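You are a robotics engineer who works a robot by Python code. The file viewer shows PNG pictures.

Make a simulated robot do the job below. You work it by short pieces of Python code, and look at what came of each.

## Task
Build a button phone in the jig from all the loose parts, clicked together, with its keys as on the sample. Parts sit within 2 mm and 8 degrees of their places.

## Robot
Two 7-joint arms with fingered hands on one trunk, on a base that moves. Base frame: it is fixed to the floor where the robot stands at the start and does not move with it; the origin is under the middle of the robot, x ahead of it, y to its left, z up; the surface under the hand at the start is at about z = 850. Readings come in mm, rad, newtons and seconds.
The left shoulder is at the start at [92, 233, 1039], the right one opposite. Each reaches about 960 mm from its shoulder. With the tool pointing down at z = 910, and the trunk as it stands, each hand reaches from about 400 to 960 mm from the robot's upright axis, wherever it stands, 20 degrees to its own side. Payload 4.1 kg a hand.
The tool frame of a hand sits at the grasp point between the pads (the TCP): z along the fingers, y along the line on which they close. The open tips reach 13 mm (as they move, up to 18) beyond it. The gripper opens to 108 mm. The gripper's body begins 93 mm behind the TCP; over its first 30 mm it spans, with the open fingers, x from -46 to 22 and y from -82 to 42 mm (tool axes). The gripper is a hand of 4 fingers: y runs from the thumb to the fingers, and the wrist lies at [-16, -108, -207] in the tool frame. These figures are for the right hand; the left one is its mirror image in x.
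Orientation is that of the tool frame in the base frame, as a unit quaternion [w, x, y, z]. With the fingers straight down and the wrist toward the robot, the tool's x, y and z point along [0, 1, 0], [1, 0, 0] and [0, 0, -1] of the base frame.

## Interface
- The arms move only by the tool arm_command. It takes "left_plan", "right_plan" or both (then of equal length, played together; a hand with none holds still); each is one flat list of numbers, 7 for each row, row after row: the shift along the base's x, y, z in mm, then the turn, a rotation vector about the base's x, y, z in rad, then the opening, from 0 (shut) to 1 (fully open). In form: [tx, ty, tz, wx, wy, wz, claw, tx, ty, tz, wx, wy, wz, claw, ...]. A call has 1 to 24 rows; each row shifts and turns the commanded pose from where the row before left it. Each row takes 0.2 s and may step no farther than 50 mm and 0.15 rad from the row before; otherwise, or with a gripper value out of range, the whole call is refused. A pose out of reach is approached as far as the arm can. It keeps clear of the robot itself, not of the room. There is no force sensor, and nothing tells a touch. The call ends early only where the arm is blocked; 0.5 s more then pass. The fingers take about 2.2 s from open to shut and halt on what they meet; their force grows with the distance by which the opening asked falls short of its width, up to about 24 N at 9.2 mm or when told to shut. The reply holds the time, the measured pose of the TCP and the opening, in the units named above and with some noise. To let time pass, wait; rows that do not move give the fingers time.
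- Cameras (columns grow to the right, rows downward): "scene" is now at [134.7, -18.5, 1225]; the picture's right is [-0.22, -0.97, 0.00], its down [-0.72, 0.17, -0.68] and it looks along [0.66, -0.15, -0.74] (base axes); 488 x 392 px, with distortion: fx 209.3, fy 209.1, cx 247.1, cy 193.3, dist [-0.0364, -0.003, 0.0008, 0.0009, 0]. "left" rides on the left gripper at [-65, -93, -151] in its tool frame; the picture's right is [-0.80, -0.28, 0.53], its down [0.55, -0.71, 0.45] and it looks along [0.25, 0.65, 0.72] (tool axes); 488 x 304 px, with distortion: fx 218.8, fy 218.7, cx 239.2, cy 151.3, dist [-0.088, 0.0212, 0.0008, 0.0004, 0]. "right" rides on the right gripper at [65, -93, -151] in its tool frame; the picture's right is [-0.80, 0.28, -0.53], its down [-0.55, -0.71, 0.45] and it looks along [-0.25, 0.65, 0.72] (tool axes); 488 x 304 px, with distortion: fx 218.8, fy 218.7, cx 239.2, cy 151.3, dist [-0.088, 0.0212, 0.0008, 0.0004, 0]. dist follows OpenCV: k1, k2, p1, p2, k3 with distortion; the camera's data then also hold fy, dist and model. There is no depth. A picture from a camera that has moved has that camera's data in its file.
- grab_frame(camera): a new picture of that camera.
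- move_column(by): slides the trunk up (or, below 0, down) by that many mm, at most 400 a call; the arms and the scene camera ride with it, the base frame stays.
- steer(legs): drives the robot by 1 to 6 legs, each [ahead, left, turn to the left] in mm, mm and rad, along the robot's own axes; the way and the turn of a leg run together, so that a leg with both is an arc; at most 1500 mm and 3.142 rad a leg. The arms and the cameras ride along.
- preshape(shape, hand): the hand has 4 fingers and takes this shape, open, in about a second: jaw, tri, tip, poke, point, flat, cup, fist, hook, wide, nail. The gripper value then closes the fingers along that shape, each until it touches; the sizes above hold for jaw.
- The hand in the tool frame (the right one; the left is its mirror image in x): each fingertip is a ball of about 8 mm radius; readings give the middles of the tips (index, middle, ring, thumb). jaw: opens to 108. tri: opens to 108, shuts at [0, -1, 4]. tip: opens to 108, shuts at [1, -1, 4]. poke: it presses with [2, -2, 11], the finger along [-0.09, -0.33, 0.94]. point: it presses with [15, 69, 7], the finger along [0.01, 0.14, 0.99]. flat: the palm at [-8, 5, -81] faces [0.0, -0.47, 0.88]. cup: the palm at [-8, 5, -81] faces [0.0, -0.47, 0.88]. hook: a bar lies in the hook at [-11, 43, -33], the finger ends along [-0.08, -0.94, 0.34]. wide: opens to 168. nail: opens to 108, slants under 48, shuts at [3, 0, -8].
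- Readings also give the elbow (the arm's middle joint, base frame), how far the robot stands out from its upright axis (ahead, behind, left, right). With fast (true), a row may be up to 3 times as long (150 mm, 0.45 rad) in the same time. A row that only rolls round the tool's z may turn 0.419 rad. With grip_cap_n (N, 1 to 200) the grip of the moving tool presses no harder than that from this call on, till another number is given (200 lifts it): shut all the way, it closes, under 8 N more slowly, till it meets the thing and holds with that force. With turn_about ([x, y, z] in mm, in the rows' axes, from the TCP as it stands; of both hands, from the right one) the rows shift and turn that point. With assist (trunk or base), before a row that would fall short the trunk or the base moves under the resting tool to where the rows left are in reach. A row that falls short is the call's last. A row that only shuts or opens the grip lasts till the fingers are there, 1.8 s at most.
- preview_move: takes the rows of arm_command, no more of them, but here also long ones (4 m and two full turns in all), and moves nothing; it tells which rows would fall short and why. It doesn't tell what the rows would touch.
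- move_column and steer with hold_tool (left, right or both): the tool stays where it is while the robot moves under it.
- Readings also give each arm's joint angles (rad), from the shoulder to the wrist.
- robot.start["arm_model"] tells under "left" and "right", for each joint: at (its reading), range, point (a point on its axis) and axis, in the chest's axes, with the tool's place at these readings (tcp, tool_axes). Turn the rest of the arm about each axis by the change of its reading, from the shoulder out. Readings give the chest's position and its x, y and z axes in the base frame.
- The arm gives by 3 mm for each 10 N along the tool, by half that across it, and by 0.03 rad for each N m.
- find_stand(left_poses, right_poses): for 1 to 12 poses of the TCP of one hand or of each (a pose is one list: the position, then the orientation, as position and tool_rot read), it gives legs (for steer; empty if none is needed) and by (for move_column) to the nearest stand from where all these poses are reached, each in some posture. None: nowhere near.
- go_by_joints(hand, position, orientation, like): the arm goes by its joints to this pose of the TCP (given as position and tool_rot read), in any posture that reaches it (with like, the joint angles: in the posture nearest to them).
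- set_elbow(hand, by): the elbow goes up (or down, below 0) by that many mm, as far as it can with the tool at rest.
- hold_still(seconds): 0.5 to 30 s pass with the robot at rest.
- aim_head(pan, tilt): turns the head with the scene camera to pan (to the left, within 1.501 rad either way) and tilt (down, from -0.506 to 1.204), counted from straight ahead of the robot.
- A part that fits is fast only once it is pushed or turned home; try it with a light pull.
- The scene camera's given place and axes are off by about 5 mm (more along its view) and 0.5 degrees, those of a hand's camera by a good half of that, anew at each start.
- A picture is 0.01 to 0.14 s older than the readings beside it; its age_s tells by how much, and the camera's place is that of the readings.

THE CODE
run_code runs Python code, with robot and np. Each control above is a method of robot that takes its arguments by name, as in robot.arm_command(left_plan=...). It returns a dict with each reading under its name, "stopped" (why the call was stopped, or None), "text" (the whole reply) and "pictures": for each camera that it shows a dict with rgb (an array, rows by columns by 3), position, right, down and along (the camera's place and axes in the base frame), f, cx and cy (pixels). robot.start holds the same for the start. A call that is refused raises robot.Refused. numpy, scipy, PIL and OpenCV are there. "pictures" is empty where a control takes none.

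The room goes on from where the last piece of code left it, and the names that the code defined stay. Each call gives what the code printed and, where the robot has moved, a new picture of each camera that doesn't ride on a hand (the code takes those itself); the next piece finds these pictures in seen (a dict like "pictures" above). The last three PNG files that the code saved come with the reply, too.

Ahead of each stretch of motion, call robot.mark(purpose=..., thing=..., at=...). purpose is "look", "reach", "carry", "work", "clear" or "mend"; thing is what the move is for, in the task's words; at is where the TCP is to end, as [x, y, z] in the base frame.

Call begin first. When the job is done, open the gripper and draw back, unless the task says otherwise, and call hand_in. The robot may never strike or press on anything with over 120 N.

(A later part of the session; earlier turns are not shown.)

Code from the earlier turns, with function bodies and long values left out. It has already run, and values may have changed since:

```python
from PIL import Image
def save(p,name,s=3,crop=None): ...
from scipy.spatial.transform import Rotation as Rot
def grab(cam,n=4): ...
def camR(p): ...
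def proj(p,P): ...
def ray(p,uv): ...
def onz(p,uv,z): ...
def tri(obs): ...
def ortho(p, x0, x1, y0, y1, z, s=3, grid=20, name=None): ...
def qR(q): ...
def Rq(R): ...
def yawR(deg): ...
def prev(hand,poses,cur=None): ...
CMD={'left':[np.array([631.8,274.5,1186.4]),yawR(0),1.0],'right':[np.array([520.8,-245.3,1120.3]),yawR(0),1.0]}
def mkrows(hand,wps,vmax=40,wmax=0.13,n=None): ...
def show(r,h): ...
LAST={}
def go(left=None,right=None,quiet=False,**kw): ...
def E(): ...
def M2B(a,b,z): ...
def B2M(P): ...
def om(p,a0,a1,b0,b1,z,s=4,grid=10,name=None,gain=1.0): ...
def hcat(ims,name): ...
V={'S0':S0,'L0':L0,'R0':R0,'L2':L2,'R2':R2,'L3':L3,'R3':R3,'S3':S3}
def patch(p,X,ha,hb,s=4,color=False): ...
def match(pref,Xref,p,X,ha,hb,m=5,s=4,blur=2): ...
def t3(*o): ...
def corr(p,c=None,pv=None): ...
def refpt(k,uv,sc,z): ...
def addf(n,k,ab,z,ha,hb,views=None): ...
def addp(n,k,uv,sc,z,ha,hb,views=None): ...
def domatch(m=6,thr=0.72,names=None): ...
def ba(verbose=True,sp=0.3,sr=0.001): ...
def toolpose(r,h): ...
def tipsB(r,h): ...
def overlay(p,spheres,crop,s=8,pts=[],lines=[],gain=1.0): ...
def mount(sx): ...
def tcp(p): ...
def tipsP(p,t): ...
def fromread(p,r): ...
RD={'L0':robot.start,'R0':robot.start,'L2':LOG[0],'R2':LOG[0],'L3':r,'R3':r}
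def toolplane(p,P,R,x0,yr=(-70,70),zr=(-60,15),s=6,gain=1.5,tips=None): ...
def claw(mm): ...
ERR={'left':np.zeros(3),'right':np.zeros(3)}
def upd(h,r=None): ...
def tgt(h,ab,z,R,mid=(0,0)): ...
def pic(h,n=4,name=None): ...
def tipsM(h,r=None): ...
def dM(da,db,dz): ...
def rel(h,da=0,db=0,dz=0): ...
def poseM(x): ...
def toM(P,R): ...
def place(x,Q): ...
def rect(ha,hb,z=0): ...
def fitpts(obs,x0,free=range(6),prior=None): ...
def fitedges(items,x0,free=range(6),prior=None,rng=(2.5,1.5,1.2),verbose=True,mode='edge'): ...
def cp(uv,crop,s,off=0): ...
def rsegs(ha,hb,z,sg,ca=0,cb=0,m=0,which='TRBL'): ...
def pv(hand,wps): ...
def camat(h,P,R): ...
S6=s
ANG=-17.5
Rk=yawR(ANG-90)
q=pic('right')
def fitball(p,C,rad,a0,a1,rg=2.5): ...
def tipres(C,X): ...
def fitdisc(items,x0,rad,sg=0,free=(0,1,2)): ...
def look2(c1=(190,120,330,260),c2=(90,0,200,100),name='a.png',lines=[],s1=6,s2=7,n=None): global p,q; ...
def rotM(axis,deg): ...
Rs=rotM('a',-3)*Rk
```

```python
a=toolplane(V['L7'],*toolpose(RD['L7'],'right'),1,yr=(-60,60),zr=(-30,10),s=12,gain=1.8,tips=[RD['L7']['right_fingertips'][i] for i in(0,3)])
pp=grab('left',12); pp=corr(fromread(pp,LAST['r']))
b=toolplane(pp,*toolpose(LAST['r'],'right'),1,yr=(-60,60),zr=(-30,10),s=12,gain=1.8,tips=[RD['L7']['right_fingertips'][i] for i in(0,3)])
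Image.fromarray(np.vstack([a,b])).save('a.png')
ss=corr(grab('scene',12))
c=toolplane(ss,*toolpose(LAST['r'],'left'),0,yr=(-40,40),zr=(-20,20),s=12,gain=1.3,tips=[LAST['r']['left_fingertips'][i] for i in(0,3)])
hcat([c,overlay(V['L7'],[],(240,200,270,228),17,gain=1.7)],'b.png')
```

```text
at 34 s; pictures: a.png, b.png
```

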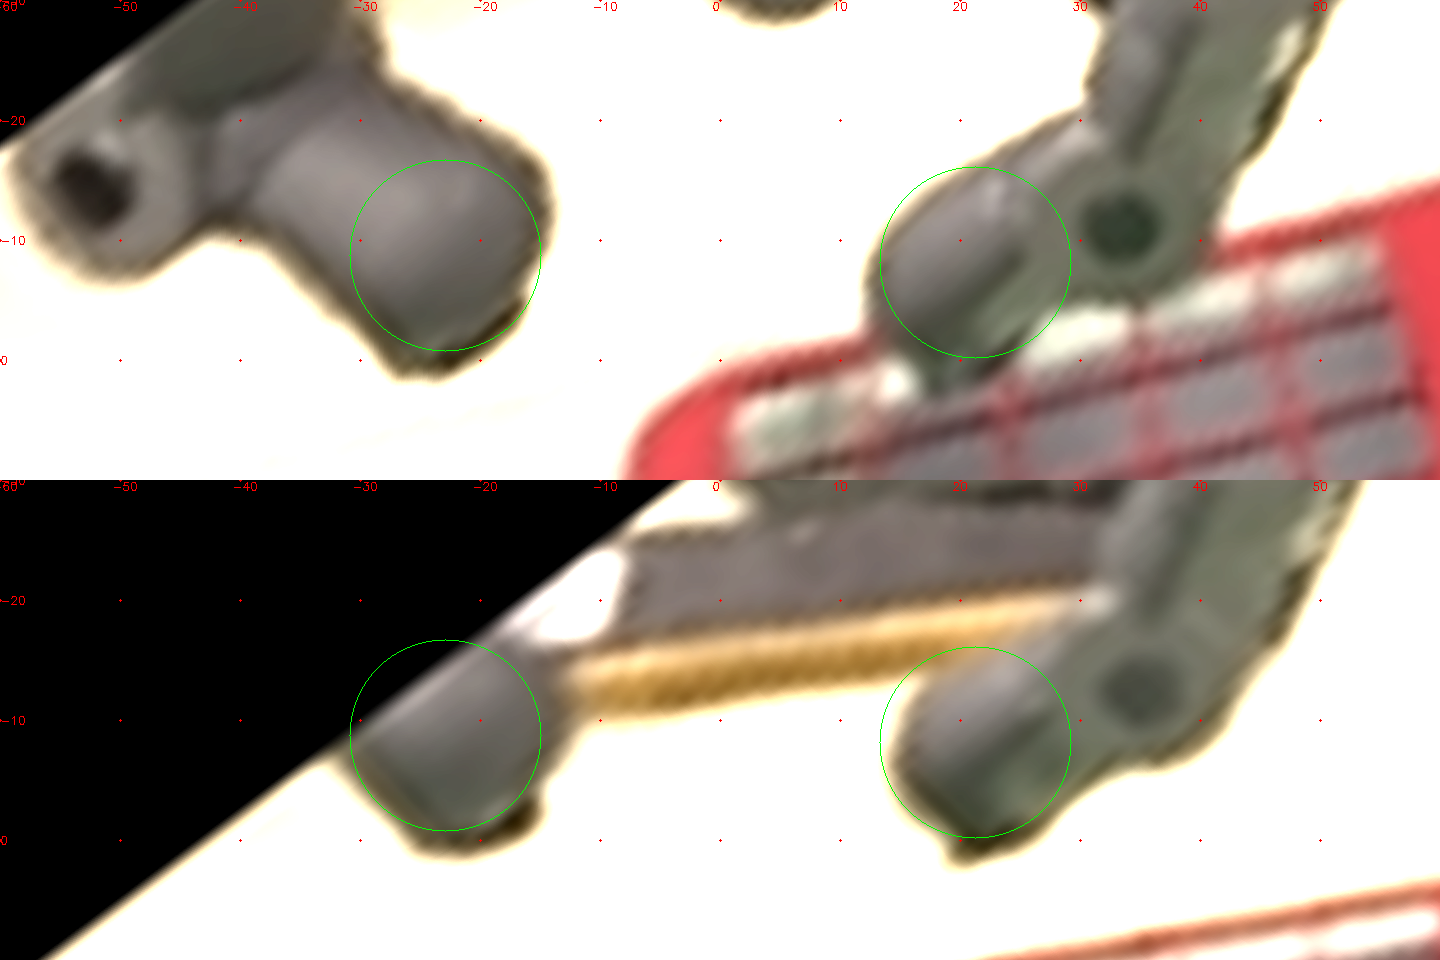

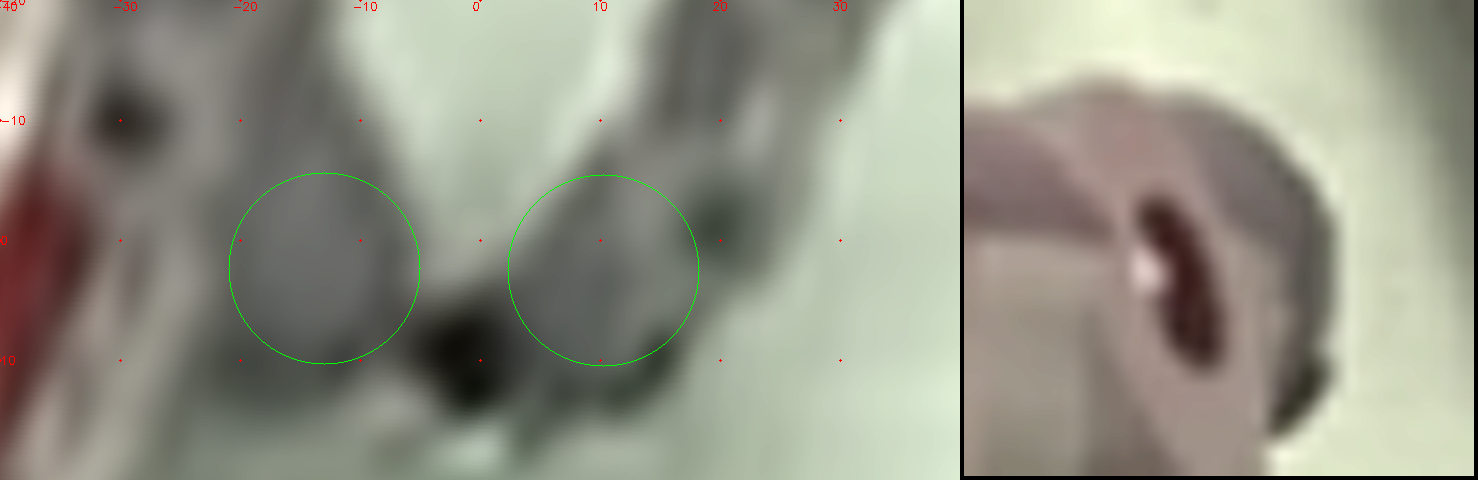

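```python
robot.mark(purpose='mend',thing='speaker',at=[float(x) for x in M2B(91,86,861)])
r=go(left=[(rel('left',0,0,3),None,0.17),(rel('left',0,-4,32),Rk,0.25,15)])
r=robot.preshape(shape='nail',hand='left'); LAST['r']=r; CMD['left'][2]=1.0; upd('left'); print(ERR)
p=pic('left');q=pic('right')
xs=fitdisc([(p,1),(q,.7)],[91,86,865.2,0,0,0],6.0,-1)
hcat([om(x,70,115,55,115,865.3,7,5,gain=1.4) for x in (p,q)],'b.png')
```

```text
left t 35.0 pos [543.2, -34.3, 903.5] err [-1.8 -0.3  1. ] rot err [0.005 0.005 0.   ] open 28.0 tips [-0.1, 20.4, 4.5] [1.2, -22.1, 3.0] stopped None
{'left': array([-1.84789667, -0.30155781,  0.7       ]), 'right': array([-0.5,  0. , -0.2])}
edge fit [ 90.37  85.76 866.12   0.     0.     0.  ] n [24, 24] med px [0.2, 0.1]
at 36 s; pictures: scene, b.png
```

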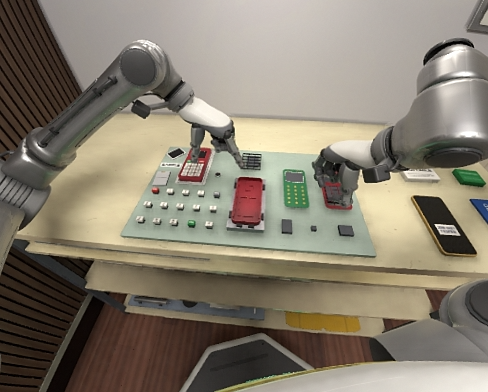

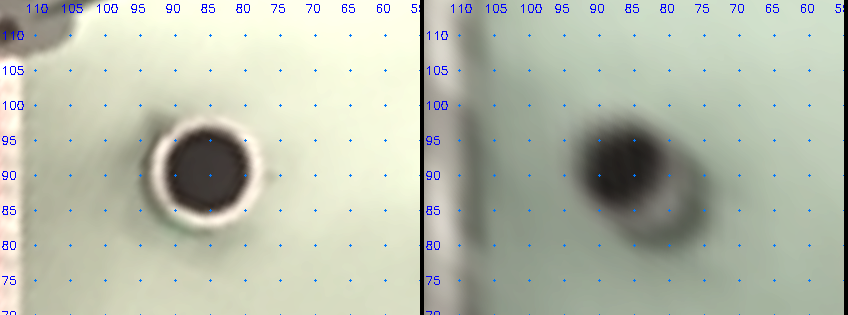

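```python
Rs=yawR(-38); sp=(90.6,85.7)
print(pv('left',[(M2B(*sp,880),Rs,None),(M2B(*sp,860),Rs,None),(M2B(36.5,0,900),Rs,None),(M2B(36.5,0,877),Rs,None)]).split('\n')[0])
ERR['left']=np.array([-1.8,0,0.7])
r=go(left=[(tgt('left',sp,893,Rs,(-1.7,-.3)),Rs,25/108),(tgt('left',sp,867,Rs,(-1.7,-.3)),Rs,None,9)])
print(tipsM('left'))
look2(c2=(110,0,210,80))
```

```text
every row is in reach
left t 38.8 pos [545.0, -29.1, 865.9] err [-2.4 -0.4 -0.4] rot err [ 0.002  0.001 -0.001] open 25.9 tips [-2.6, 19.8, -8.4] [0.2, -20.4, -9.5] stopped None
[[108.6  77.2 874.3]
 [ 72.   94.  875.4]]
at 39 s; pictures: scene, a.png
```

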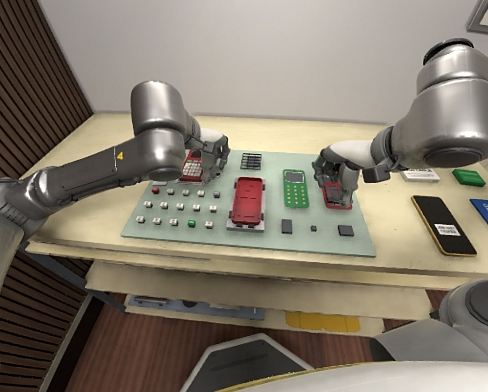

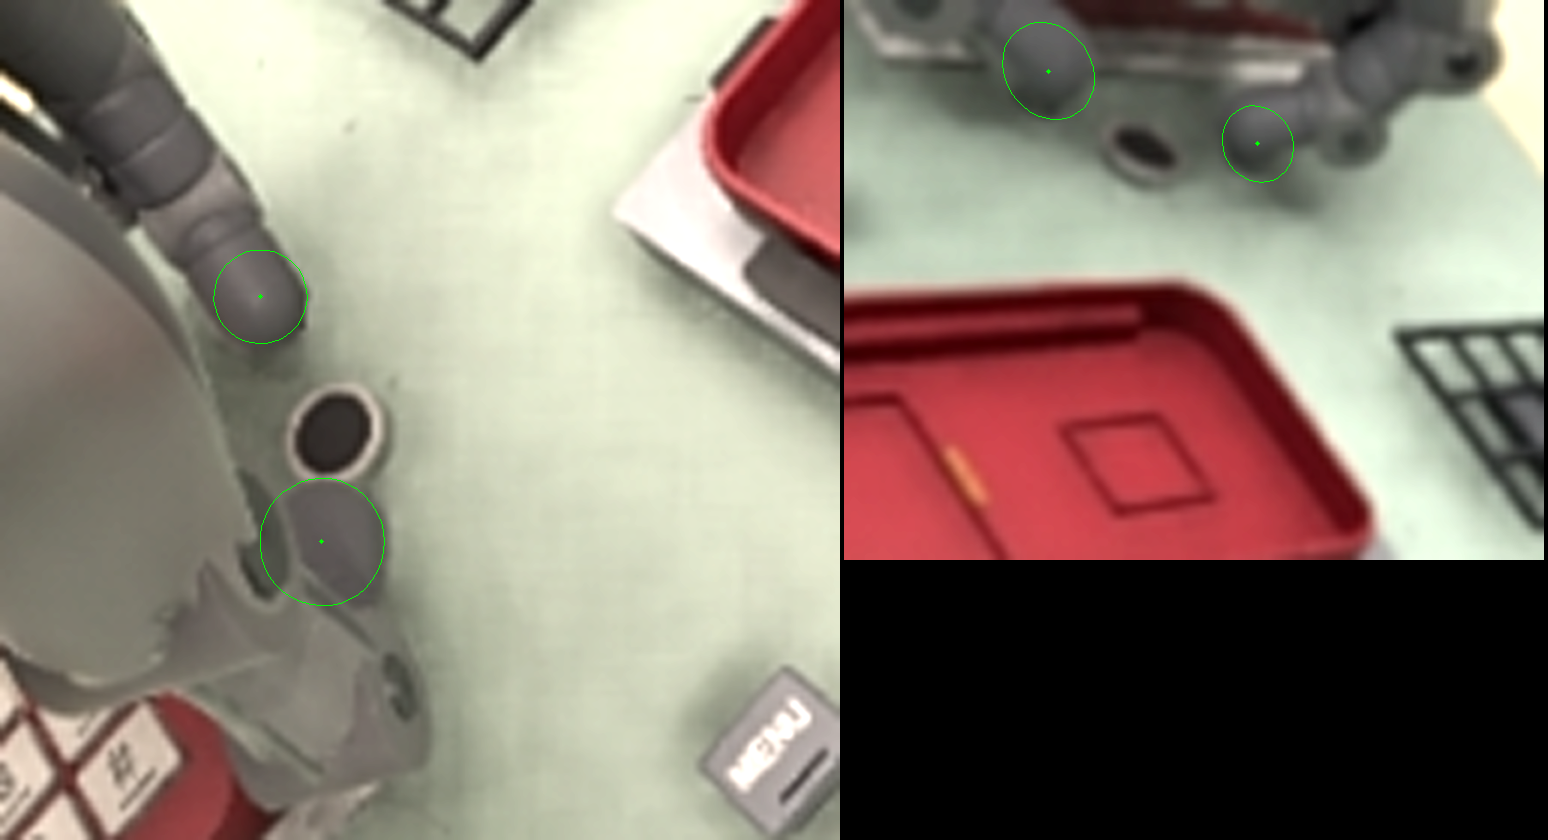

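```python
r=go(left=[(rel('left',0.3,0,-7),None,None,3.5)])
r=go(left=[(None,None,0.0),(None,None,0.0)],grip_cap_n=5)
print(tipsM('left'))
look2(c2=(110,0,210,80),name='a.png')
if r['left_opening']>5:
    robot.mark(purpose='carry',thing='speaker',at=[float(x) for x in M2B(36.5,0.2,878)])
    r=go(left=[(rel('left',0,0,9),None,0.0,5)])
    look2(c2=(110,0,210,80),name='b.png')
    print(tipsM('left'))
```

```text
left t 39.9 pos [546.3, -27.6, 860.2] err [-1.4  1.2  0.9] rot err [ 0.003 -0.001 -0.001] open 26.3 tips [-2.6, 19.8, -8.4] [0.2, -20.4, -9.5] stopped None
left t 41.6 pos [545.7, -28.2, 861.8] err [-2.   0.6  2.5] rot err [ 0.003 -0.001 -0.001] open 7.0 tips [-3.0, 11.6, -7.1] [-0.9, -12.0, -8.7] stopped None
[[101.2  80.8 868.9]
 [ 79.9  91.  870.5]]
left t 42.5 pos [546.6, -27.7, 868.6] err [-1.1  1.1  0.3] rot err [ 0.004  0.002 -0.001] open 7.6 tips [-2.6, 12.5, -7.2] [-1.6, -11.9, -9.0] stopped None
[[102.9  81.6 875.8]
 [ 80.4  91.1 877.6]]
at 42 s; pictures: scene, a.png, b.png
```

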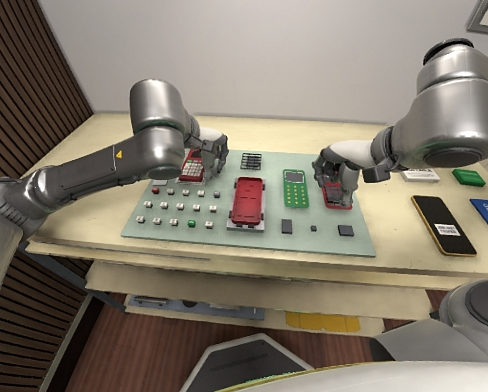

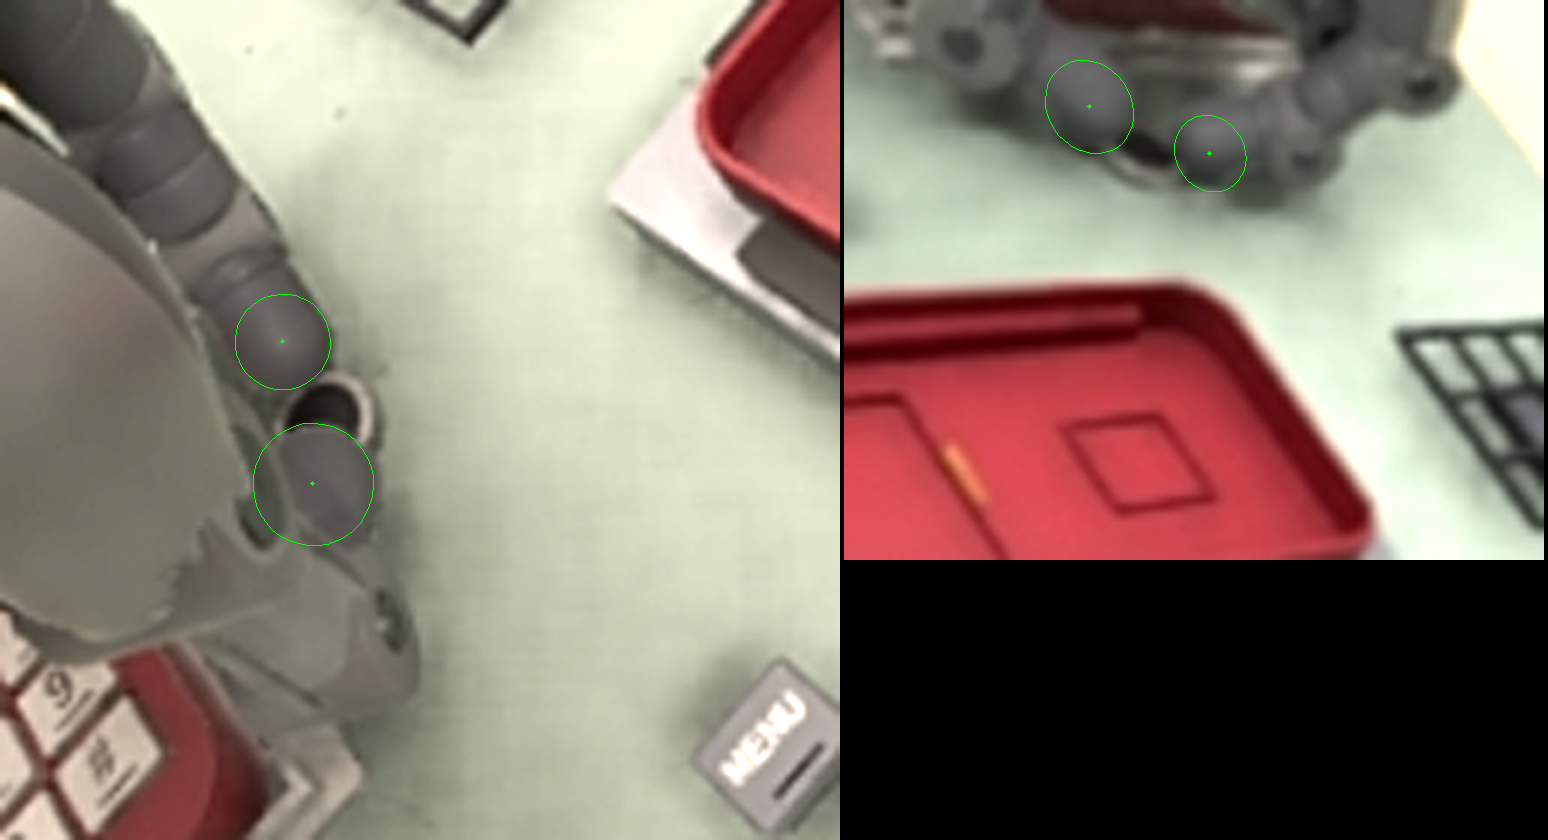

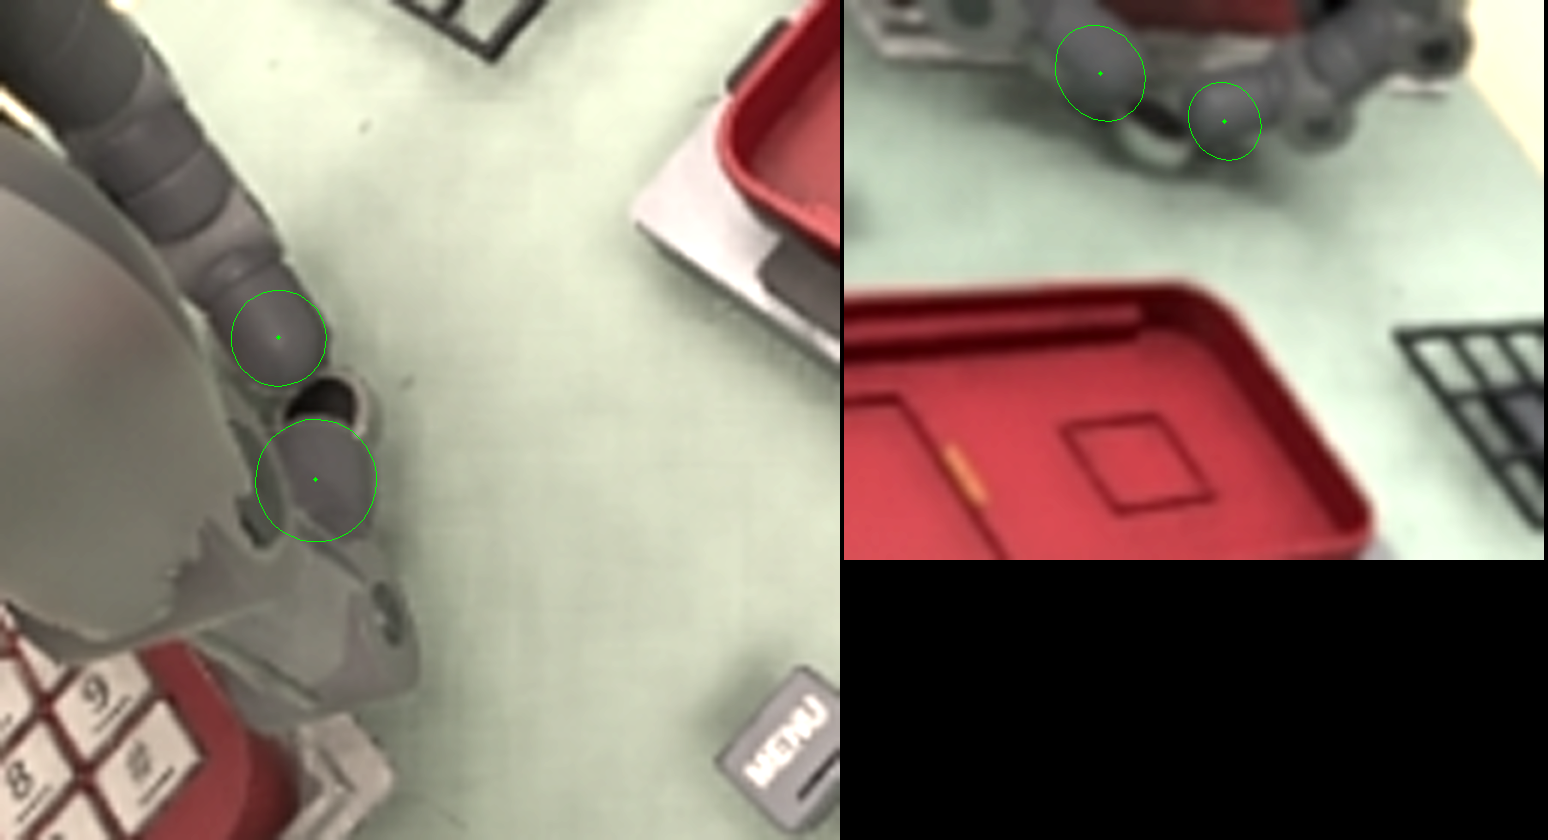

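```python
def arc(rad,a0,a1,sg,z=0,n=8):
    t=np.radians(np.linspace(a0,a1,n+1)); Q=np.c_[rad*np.cos(t),rad*np.sin(t),0*t+z]; return [(Q[i],Q[i+1],sg) for i in range(n)]
xs=fitedges([(p,arc(6,-130,90,-1),1),(q,arc(6,-170,-20,-1),.7)],[91.5,86.3,872,0,0,0],free=[0,1,2,4,5],prior=[2,2,2,1,15,15],rng=(2,1.2,1))
t=np.linspace(0,2*np.pi,30); circ=lambda r_,z=0:np.c_[r_*np.cos(t),r_*np.sin(t),0*t+z]
L=[place(xs,circ(6)),place(xs,circ(7.65)),place(xs,circ(7.65,-4.2))]
hcat([overlay(p,[],(225,170,265,205),16,gain=1.5,lines=L),overlay(q,[],(135,0,180,35),16,gain=2,lines=L)],'a.png')
def inhand(x,h='left'):
    P,R=toolpose(LAST['r'],h); Po,Ro=poseM(x); return R.inv().apply(Po-P),R.inv()*Ro
print(inhand(xs)[0])
```

```text
edge fit [ 90.16  85.5  873.38   0.     6.02   6.17] n [14, 16] med px [0.05, 0.07]
[-3.43533246 -0.81743129 -4.78105188]
at 42 s; pictures: a.png
```

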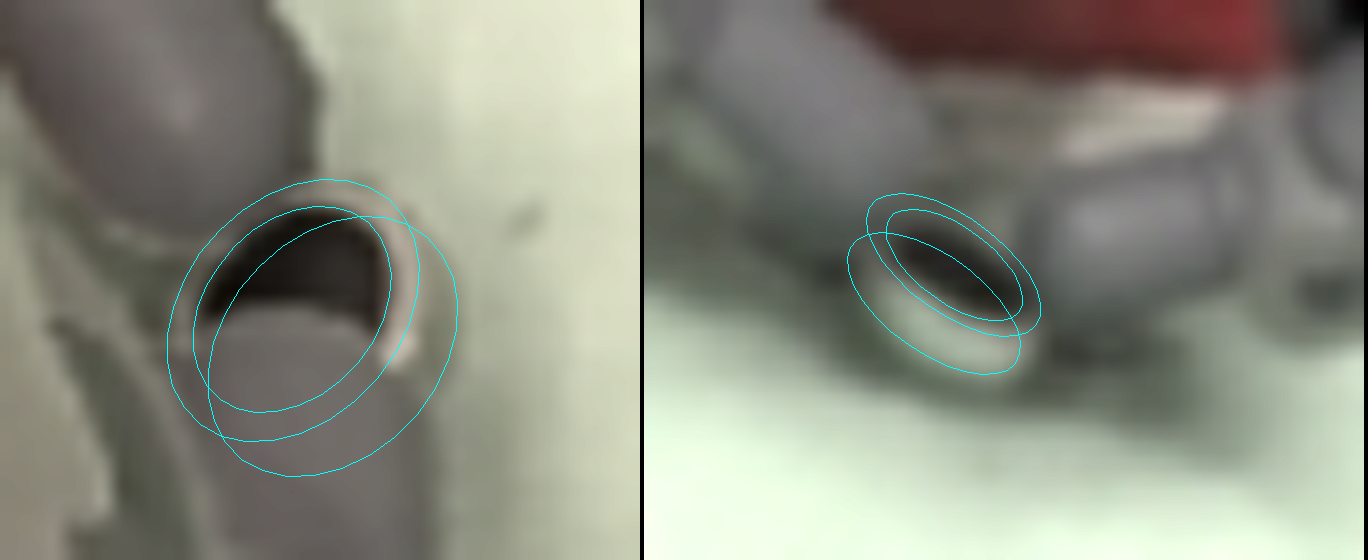

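```python
upd('left'); ERR['left'][2]=0.3
off=inhand(xs)[0]
def tg3(h,abz,R,off): return M2B(*abz)-R.apply(off)-ERR[h]
Rp=Rs*Rot.from_euler('x',-5,degrees=True)
print('index dir',np.round(Rp.apply([0,1,0]),2))
pk=(36.6,0.2)
r=go(left=[(rel('left',-2,-3,20),None,0.0,10),(tg3('left',(70,55,902),Rs,off),Rs,0.0,16),(tg3('left',(40,6,900),Rp,off),Rp,0.0,18),(tg3('left',(*pk,888),Rp,off),Rp,0.0,7)])
print(tipsM('left'))
look2(c2=(110,20,210,100),n='8',lines=[M2B(*np.array(rect(8.9,8.9)).T[:2]+np.array(pk)[:,None],875.5)])
```

```text
index dir [ 0.79 -0.61  0.09]
left t 45.3 pos [468.5, -94.1, 884.1] err [-2.8  0.2  1.1] rot err [-0.002 -0.     0.002] open 7.0 tips [-2.6, 12.5, -7.2] [-1.6, -11.9, -9.0] stopped None
[[ 47.8  -4.9 892.4]
 [ 25.2   4.6 892. ]]
at 45 s; pictures: scene, a.png
```

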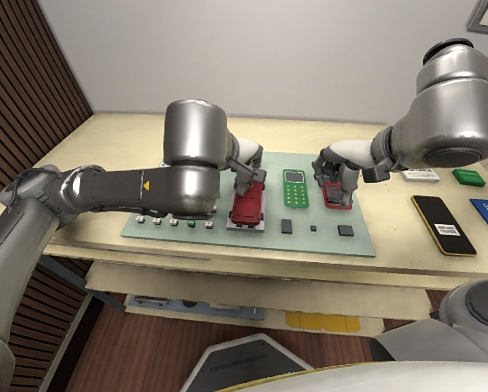

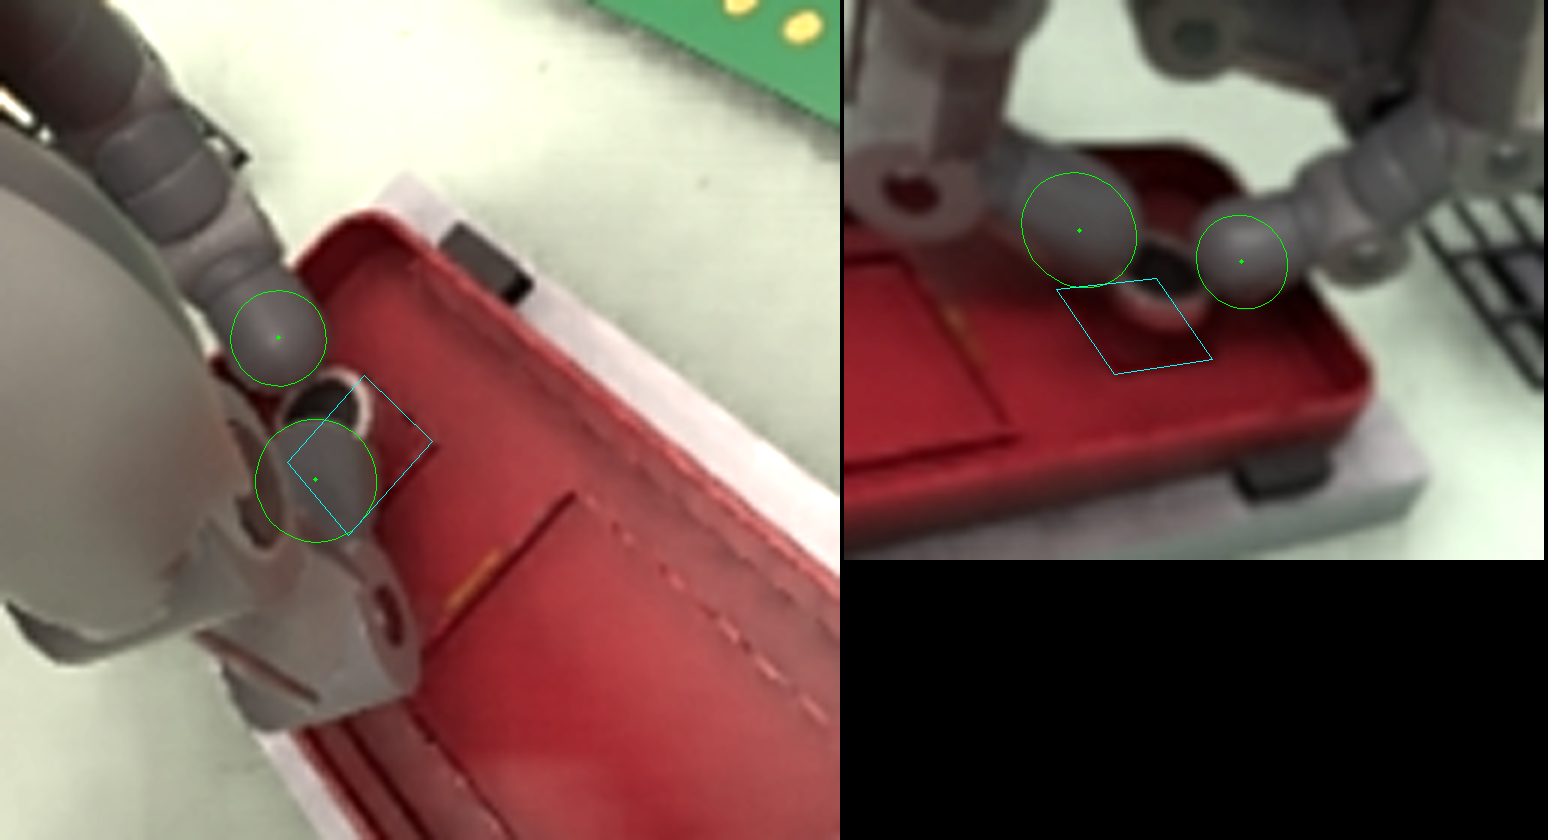

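```python
P,R=toolpose(LAST['r'],'left'); x0=np.r_[B2M(P+R.apply(off)),0,0,0]
xs=fitedges([(p,arc(6,-130,60,-1),1),(q,arc(6,-190,-20,-1)+arc(6,30,90,-1,n=2),1)],x0,free=[0,1,2,4,5],prior=[2,2,2,1,10,10],rng=(2,1.2,1))
xp=fitedges([(V[k],rsegs(8.9,8.9,0,'D',m=1.5,which=w),1) for k,w in [('L6','TBL'),('R6','TRBL'),('R7','TRBL'),('R3','TRBL'),('L7','RL')]],[36.6,0.2,875.5,0,0,0],free=[0,1,2])
for k,w in [('R7','TRBL'),('L6','TBL'),('R3','TRBL'),('L7','TRBL')]: fitedges([(V[k],rsegs(8.9,8.9,0,'D',m=1.5,which=w),1)],xp,free=[0,1])
fitedges([(p,[([-8.9,-7,0],[-8.9,3,0],'D'),([-7,-8.9,0],[5,-8.9,0],'D')],1)],xp,free=[0,1])
L=[place(xs,circ(6)),place(xs,circ(7.65)),place(xs,circ(7.65,-4.2)),place(xp,rect(8.9,8.9))]
hcat([overlay(p,[],(225,170,275,215),14,gain=1.7,lines=L),overlay(q,[],(130,42,180,87),14,gain=2.5,lines=L)],'a.png')
```

```text
edge fit [ 35.69  -1.04 888.58   0.     7.86   3.97] n [16, 19] med px [0.07, 0.12]
edge fit [3.649e+01 3.800e-01 8.755e+02 0.000e+00 0.000e+00 0.000e+00] n [25, 29, 28, 42, 23] med px [0.1, 0.2, 0.35, 0.2, 0.2]
edge fit [3.729e+01 6.000e-01 8.755e+02 0.000e+00 0.000e+00 0.000e+00] n [28] med px [0.1]
edge fit [3.637e+01 2.700e-01 8.755e+02 0.000e+00 0.000e+00 0.000e+00] n [25] med px [0.11]
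edge fit [3.644e+01 5.500e-01 8.755e+02 0.000e+00 0.000e+00 0.000e+00] n [42] med px [0.2]
edge fit [3.615e+01 2.500e-01 8.755e+02 0.000e+00 0.000e+00 0.000e+00] n [33] med px [0.18]
edge fit [3.568e+01 2.300e-01 8.755e+02 0.000e+00 0.000e+00 0.000e+00] n [13] med px [0.11]
at 45 s; pictures: a.png
```

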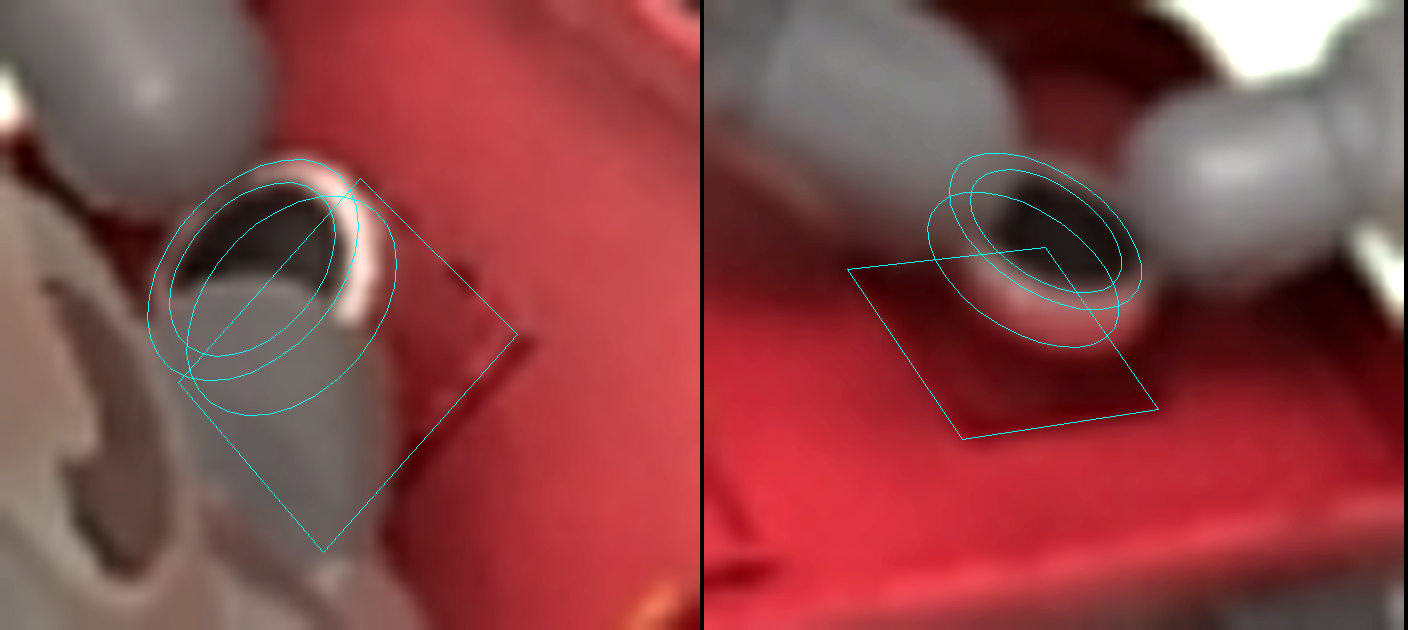

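```python
r=go(left=[(rel('left',0.7,1.3,-3.5),None,0.0,4),(rel('left',0.7,1.3,-7.2),None,0.0,2)])
print(tipsM('left'))
p=pic('left');q=pic('right')
P,R=toolpose(LAST['r'],'left'); x0=np.r_[B2M(P+R.apply(off)),0,0,0]
xs=fitedges([(p,arc(6,-130,60,-1),1),(q,arc(6,-190,-20,-1)+arc(6,30,90,-1,n=2),1)],x0,free=[0,1,2,4,5],prior=[2,2,2,1,4,4],rng=(2,1.2,1))
L=[place(xs,circ(6)),place(xp,rect(8.9,8.9))]
hcat([overlay(p,[],(225,170,275,215),14,gain=1.7,lines=L),overlay(q,[],(130,42,180,87),14,gain=2.5,lines=L)],'a.png')
```

```text
left t 46.3 pos [469.7, -94.8, 876.7] err [-2.7 -1.5  0.9] rot err [-0.002 -0.     0.002] open 7.7 tips [-3.0, 11.6, -6.9] [-1.6, -11.9, -8.5] stopped None
[[ 48.2  -5.3 884.6]
 [ 26.6   4.2 884.1]]
edge fit [ 35.05  -1.27 883.48   0.     8.08   3.72] n [14, 20] med px [0.1, 0.1]
at 46 s; pictures: scene, a.png
```

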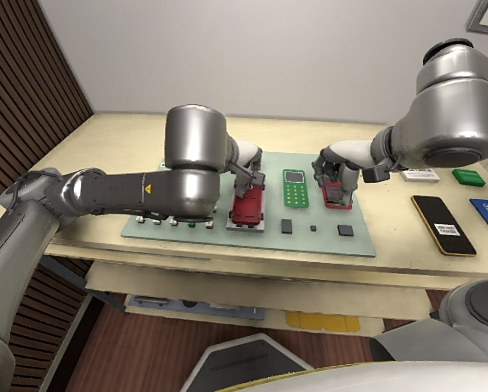

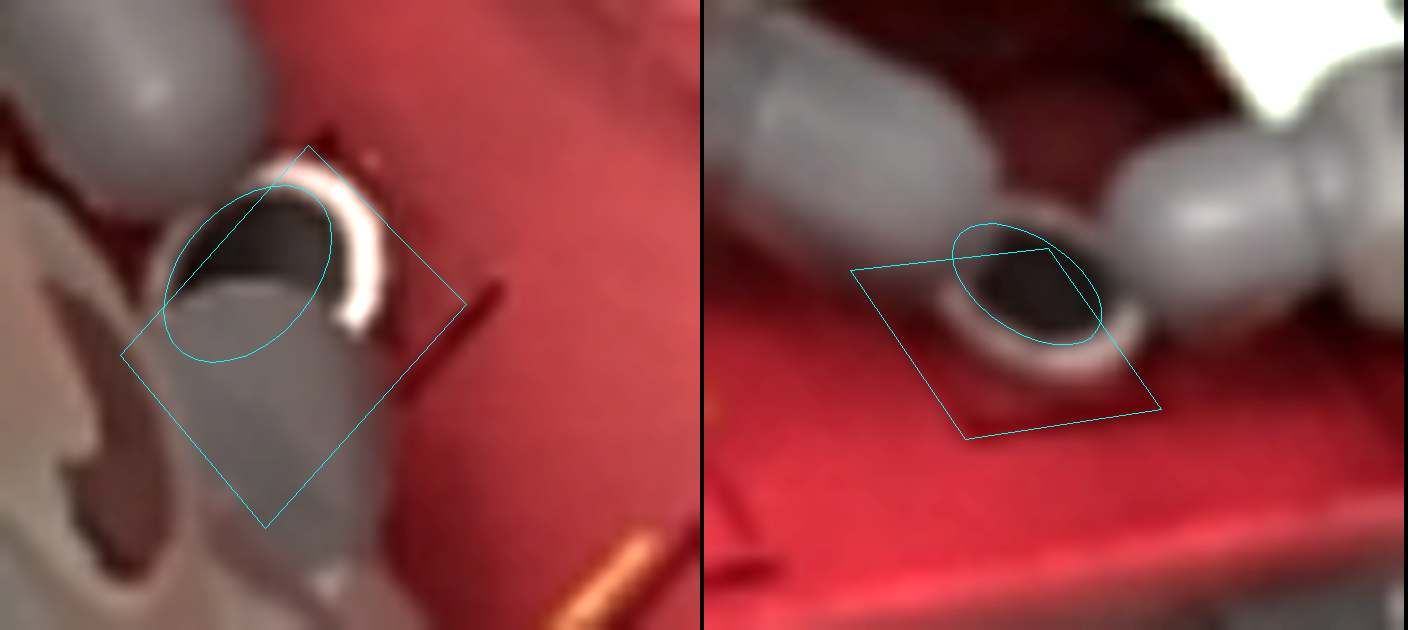

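```python
def settle():
    r=robot.hold_still(seconds=0.5); LAST['r']=r; return r
print(np.round(tcp(grab('left',1))[0],1))
r=settle(); show(r,'left'); show(r,'right')
p=pic('left',6);q=pic('right',8)
L=[place(xp,rect(8.9,8.9))]
hcat([overlay(p,[],(225,170,275,215),14,gain=1.7,lines=L),overlay(q,[],(130,42,180,87),14,gain=2.5,lines=L)],'a.png')
hcat([om(x,20,52,-16,16,881,14,4,gain=g) for x,g in ((p,1.7),(q,2.5),(corr(grab('scene',8)),1.5))],'b.png')
```

```text
[468.  -92.8 876.6]
left t 46.8 pos [469.7, -94.4, 876.8] err [-2.7 -1.1  1. ] rot err [-0.002 -0.     0.002] open 7.0 tips [-3.0, 11.6, -6.9] [-1.8, -11.9, -8.4] stopped None
right t 46.8 pos [391.0, -246.9, 904.9] err [ 0.1  0.8 -0.1] rot err [0.003 0.003 0.005] open 29.7 tips [2.7, 21.3, -8.1] [-0.4, -22.9, -8.7] stopped None
at 47 s; pictures: scene, a.png, b.png
```

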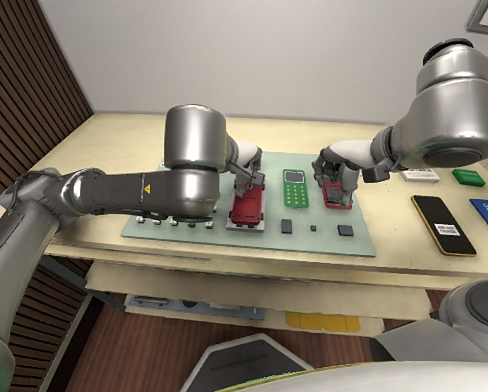

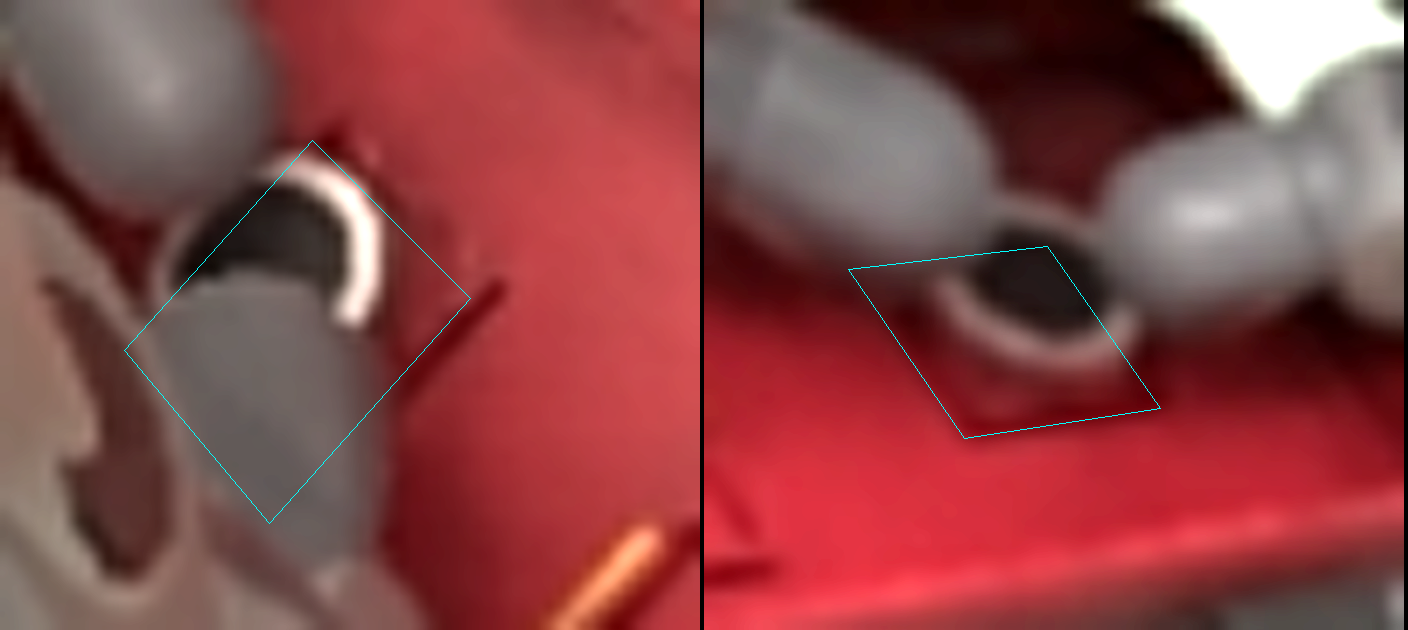

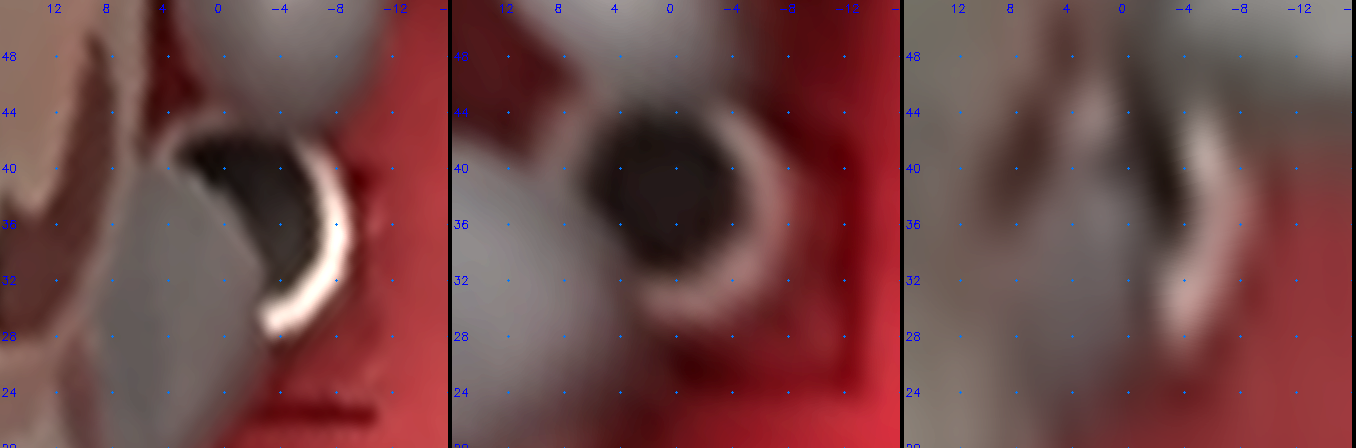

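```python
r=go(left=[(rel('left',0.2,1.4,-1.6),None,0.0,1.2),(None,None,0.0)])
print(tipsM('left'),np.round(tcp(grab('left',1))[0],1))
p=pic('left',6);q=pic('right',8)
hcat([om(x,20,52,-16,16,zz,12,4,gain=g) for x,g,zz in ((p,1.7,880.5),(q,2.5,880.5),(p,1.7,875.5))],'b.png')
```

```text
left t 47.9 pos [471.0, -92.8, 878.0] err [-2.  -0.8  3.8] rot err [ 0.001 -0.001  0.   ] open 7.7 tips [-3.0, 11.6, -6.9] [-1.8, -11.9, -8.4] stopped None
[[ 48.8  -3.  885.9]
 [ 27.2   6.3 885.3]] [469.9 -91.9 877.7]
at 48 s; pictures: scene, b.png
```

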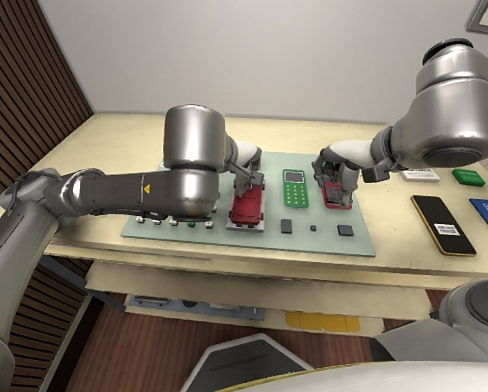

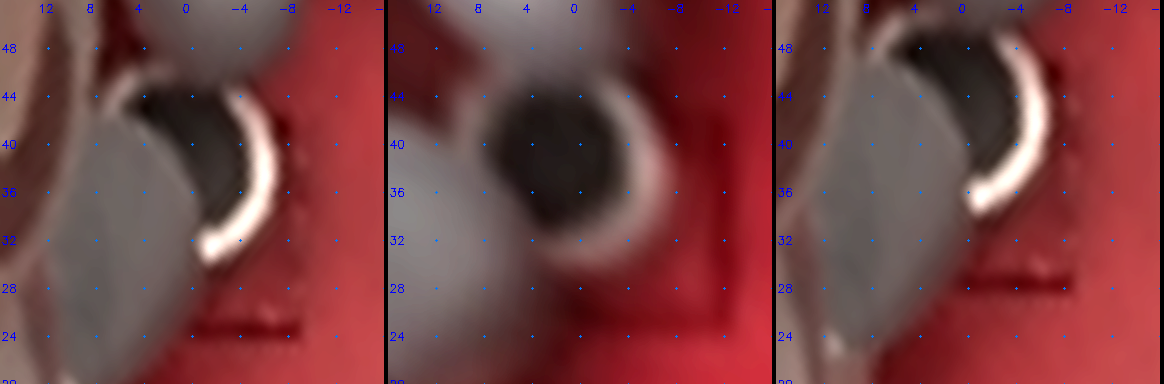

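```python
r=go(left=[(rel('left',0,0,2.2),None,0.0,3)])
p=pic('left',6);q=pic('right',8)
a=[om(x,20,52,-16,16,zz,10,4,gain=g) for x,g,zz in ((p,1.7,882),(q,2.5,882),(p,1.7,875.5))]
hcat(a,'b.png')
```

```text
left t 48.6 pos [470.8, -92.7, 878.1] err [-2.2 -0.7  1.7] rot err [-0.002 -0.     0.002] open 7.7 tips [-3.0, 11.6, -6.9] [-1.8, -11.9, -8.4] stopped None
at 49 s; pictures: scene, b.png
```

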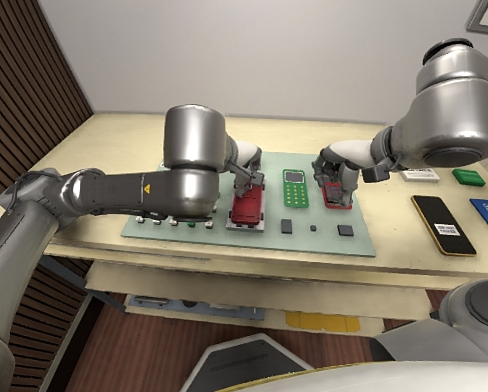

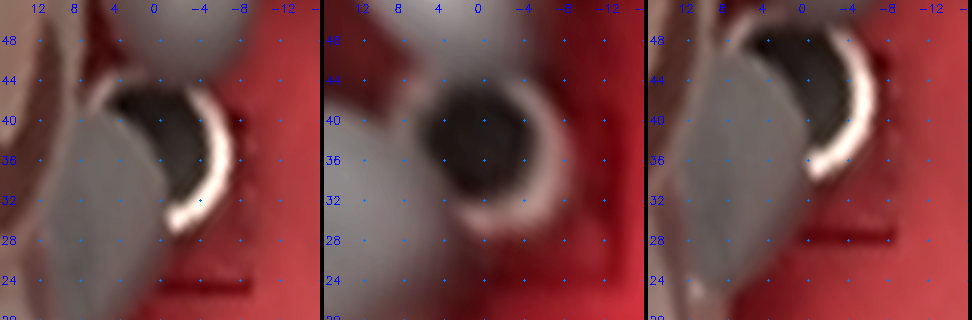

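```python
robot.mark(purpose='clear',thing='speaker',at=[float(x) for x in M2B(36,10,905)])
r=go(left=[(None,None,17/108),(rel('left',0,0,6),None,None,6),(rel('left',0,8,28),yawR(-50),None,12)])
p=pic('left',6);q=pic('right',8)
hcat([om(x,20,52,-16,16,zz,10,4,gain=g) for x,g,zz in ((p,1.5,879.3),(q,2.2,879.3),(p,1.5,875.5),(q,2.2,875.5))],'b.png')
```

```text
left t 50.6 pos [473.6, -83.7, 905.9] err [-1.8  0.7  1.5] rot err [ 0.004 -0.005 -0.007] open 16.9 tips [-1.7, 17.3, -6.7] [-1.7, -16.8, -8.8] stopped None
at 51 s; pictures: scene, b.png
```

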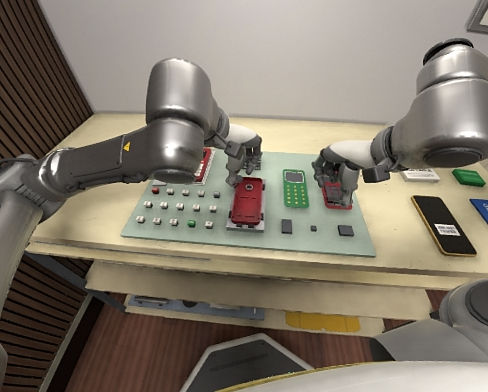

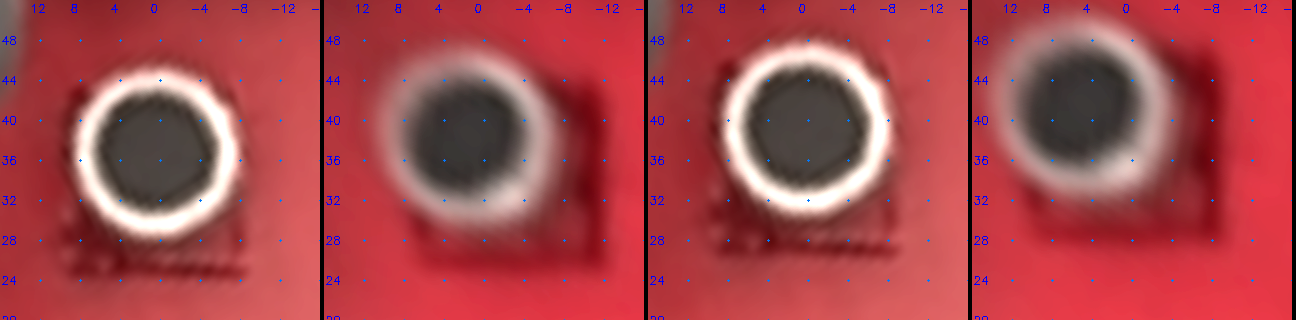

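```python
xs=fitedges([(p,arc(6,-180,180,-1,n=14),1),(q,arc(6,-180,180,-1,n=14),1)],[36.5,.4,880,0,0,0],free=[0,1,2,4,5],prior=[2,2,2,1,10,10],rng=(1.5,1.2,1))
ss=corr(grab('scene',8))
xb=fitedges([(S6,rsegs(25.1,16.85,0,0,m=2),1)],[66,226,865.5,5,0,0],free=[0,1,3])
robot.mark(purpose='reach',thing='battery',at=[float(x) for x in M2B(xb[0],xb[1],860)])
Rb=yawR(ANG+xb[3]-90); ERR['left']=np.array([-2.,0.6,0.7])
r=go(left=[(tgt('left',(55,170),905,Rb,(-1,0)),Rb,34/108,35),(tgt('left',xb[:2],895,Rb,(-1,0)),Rb,None,25),(tgt('left',xb[:2],878,Rb,(-1,0)),Rb,None,9),(None,None,None)])
p=pic('left',6,'L9');s=corr(grab('scene',8))
xb=fitedges([(p,rsegs(25.1,16.85,0,0,m=1,which='B')+[([-24,-16.85,0],[5,-16.85,0],0),([-24,16.85,0],[-12,16.85,0],0)],1)],xb,free=[0,1,3])
print(tipsM('left'))
sl=[(c,7.5) for c in tipsB(r,'left')];L=[place(xb,rect(25.1,16.85))]
hcat([overlay(p,sl,(190,120,330,260),6,lines=L),overlay(s,sl,(125,140,200,205),8,lines=L)],'a.png')
```

```text
edge fit [ 3.6070e+01  4.9000e-01  8.8054e+02  0.0000e+00 -7.3700e+00 -1.1400e+00] n [28, 21] med px [0.17, 0.25]
edge fit [ 65.63 226.63 865.5    6.46   0.     0.  ] n [30] med px [0.1]
left t 53.5 pos [565.1, 111.5, 879.2] err [-0.8  0.2  1.9] rot err [-0.002  0.     0.002] open 32.4 tips [-0.7, 23.7, -7.4] [1.1, -24.5, -8.9] stopped None
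edge fit [ 66.08 225.98 865.5    6.     0.     0.  ] n [49] med px [0.1]
[[ 69.9 203.2 886.6]
 [ 66.2 251.2 888.1]]
at 54 s; pictures: scene, a.png
```

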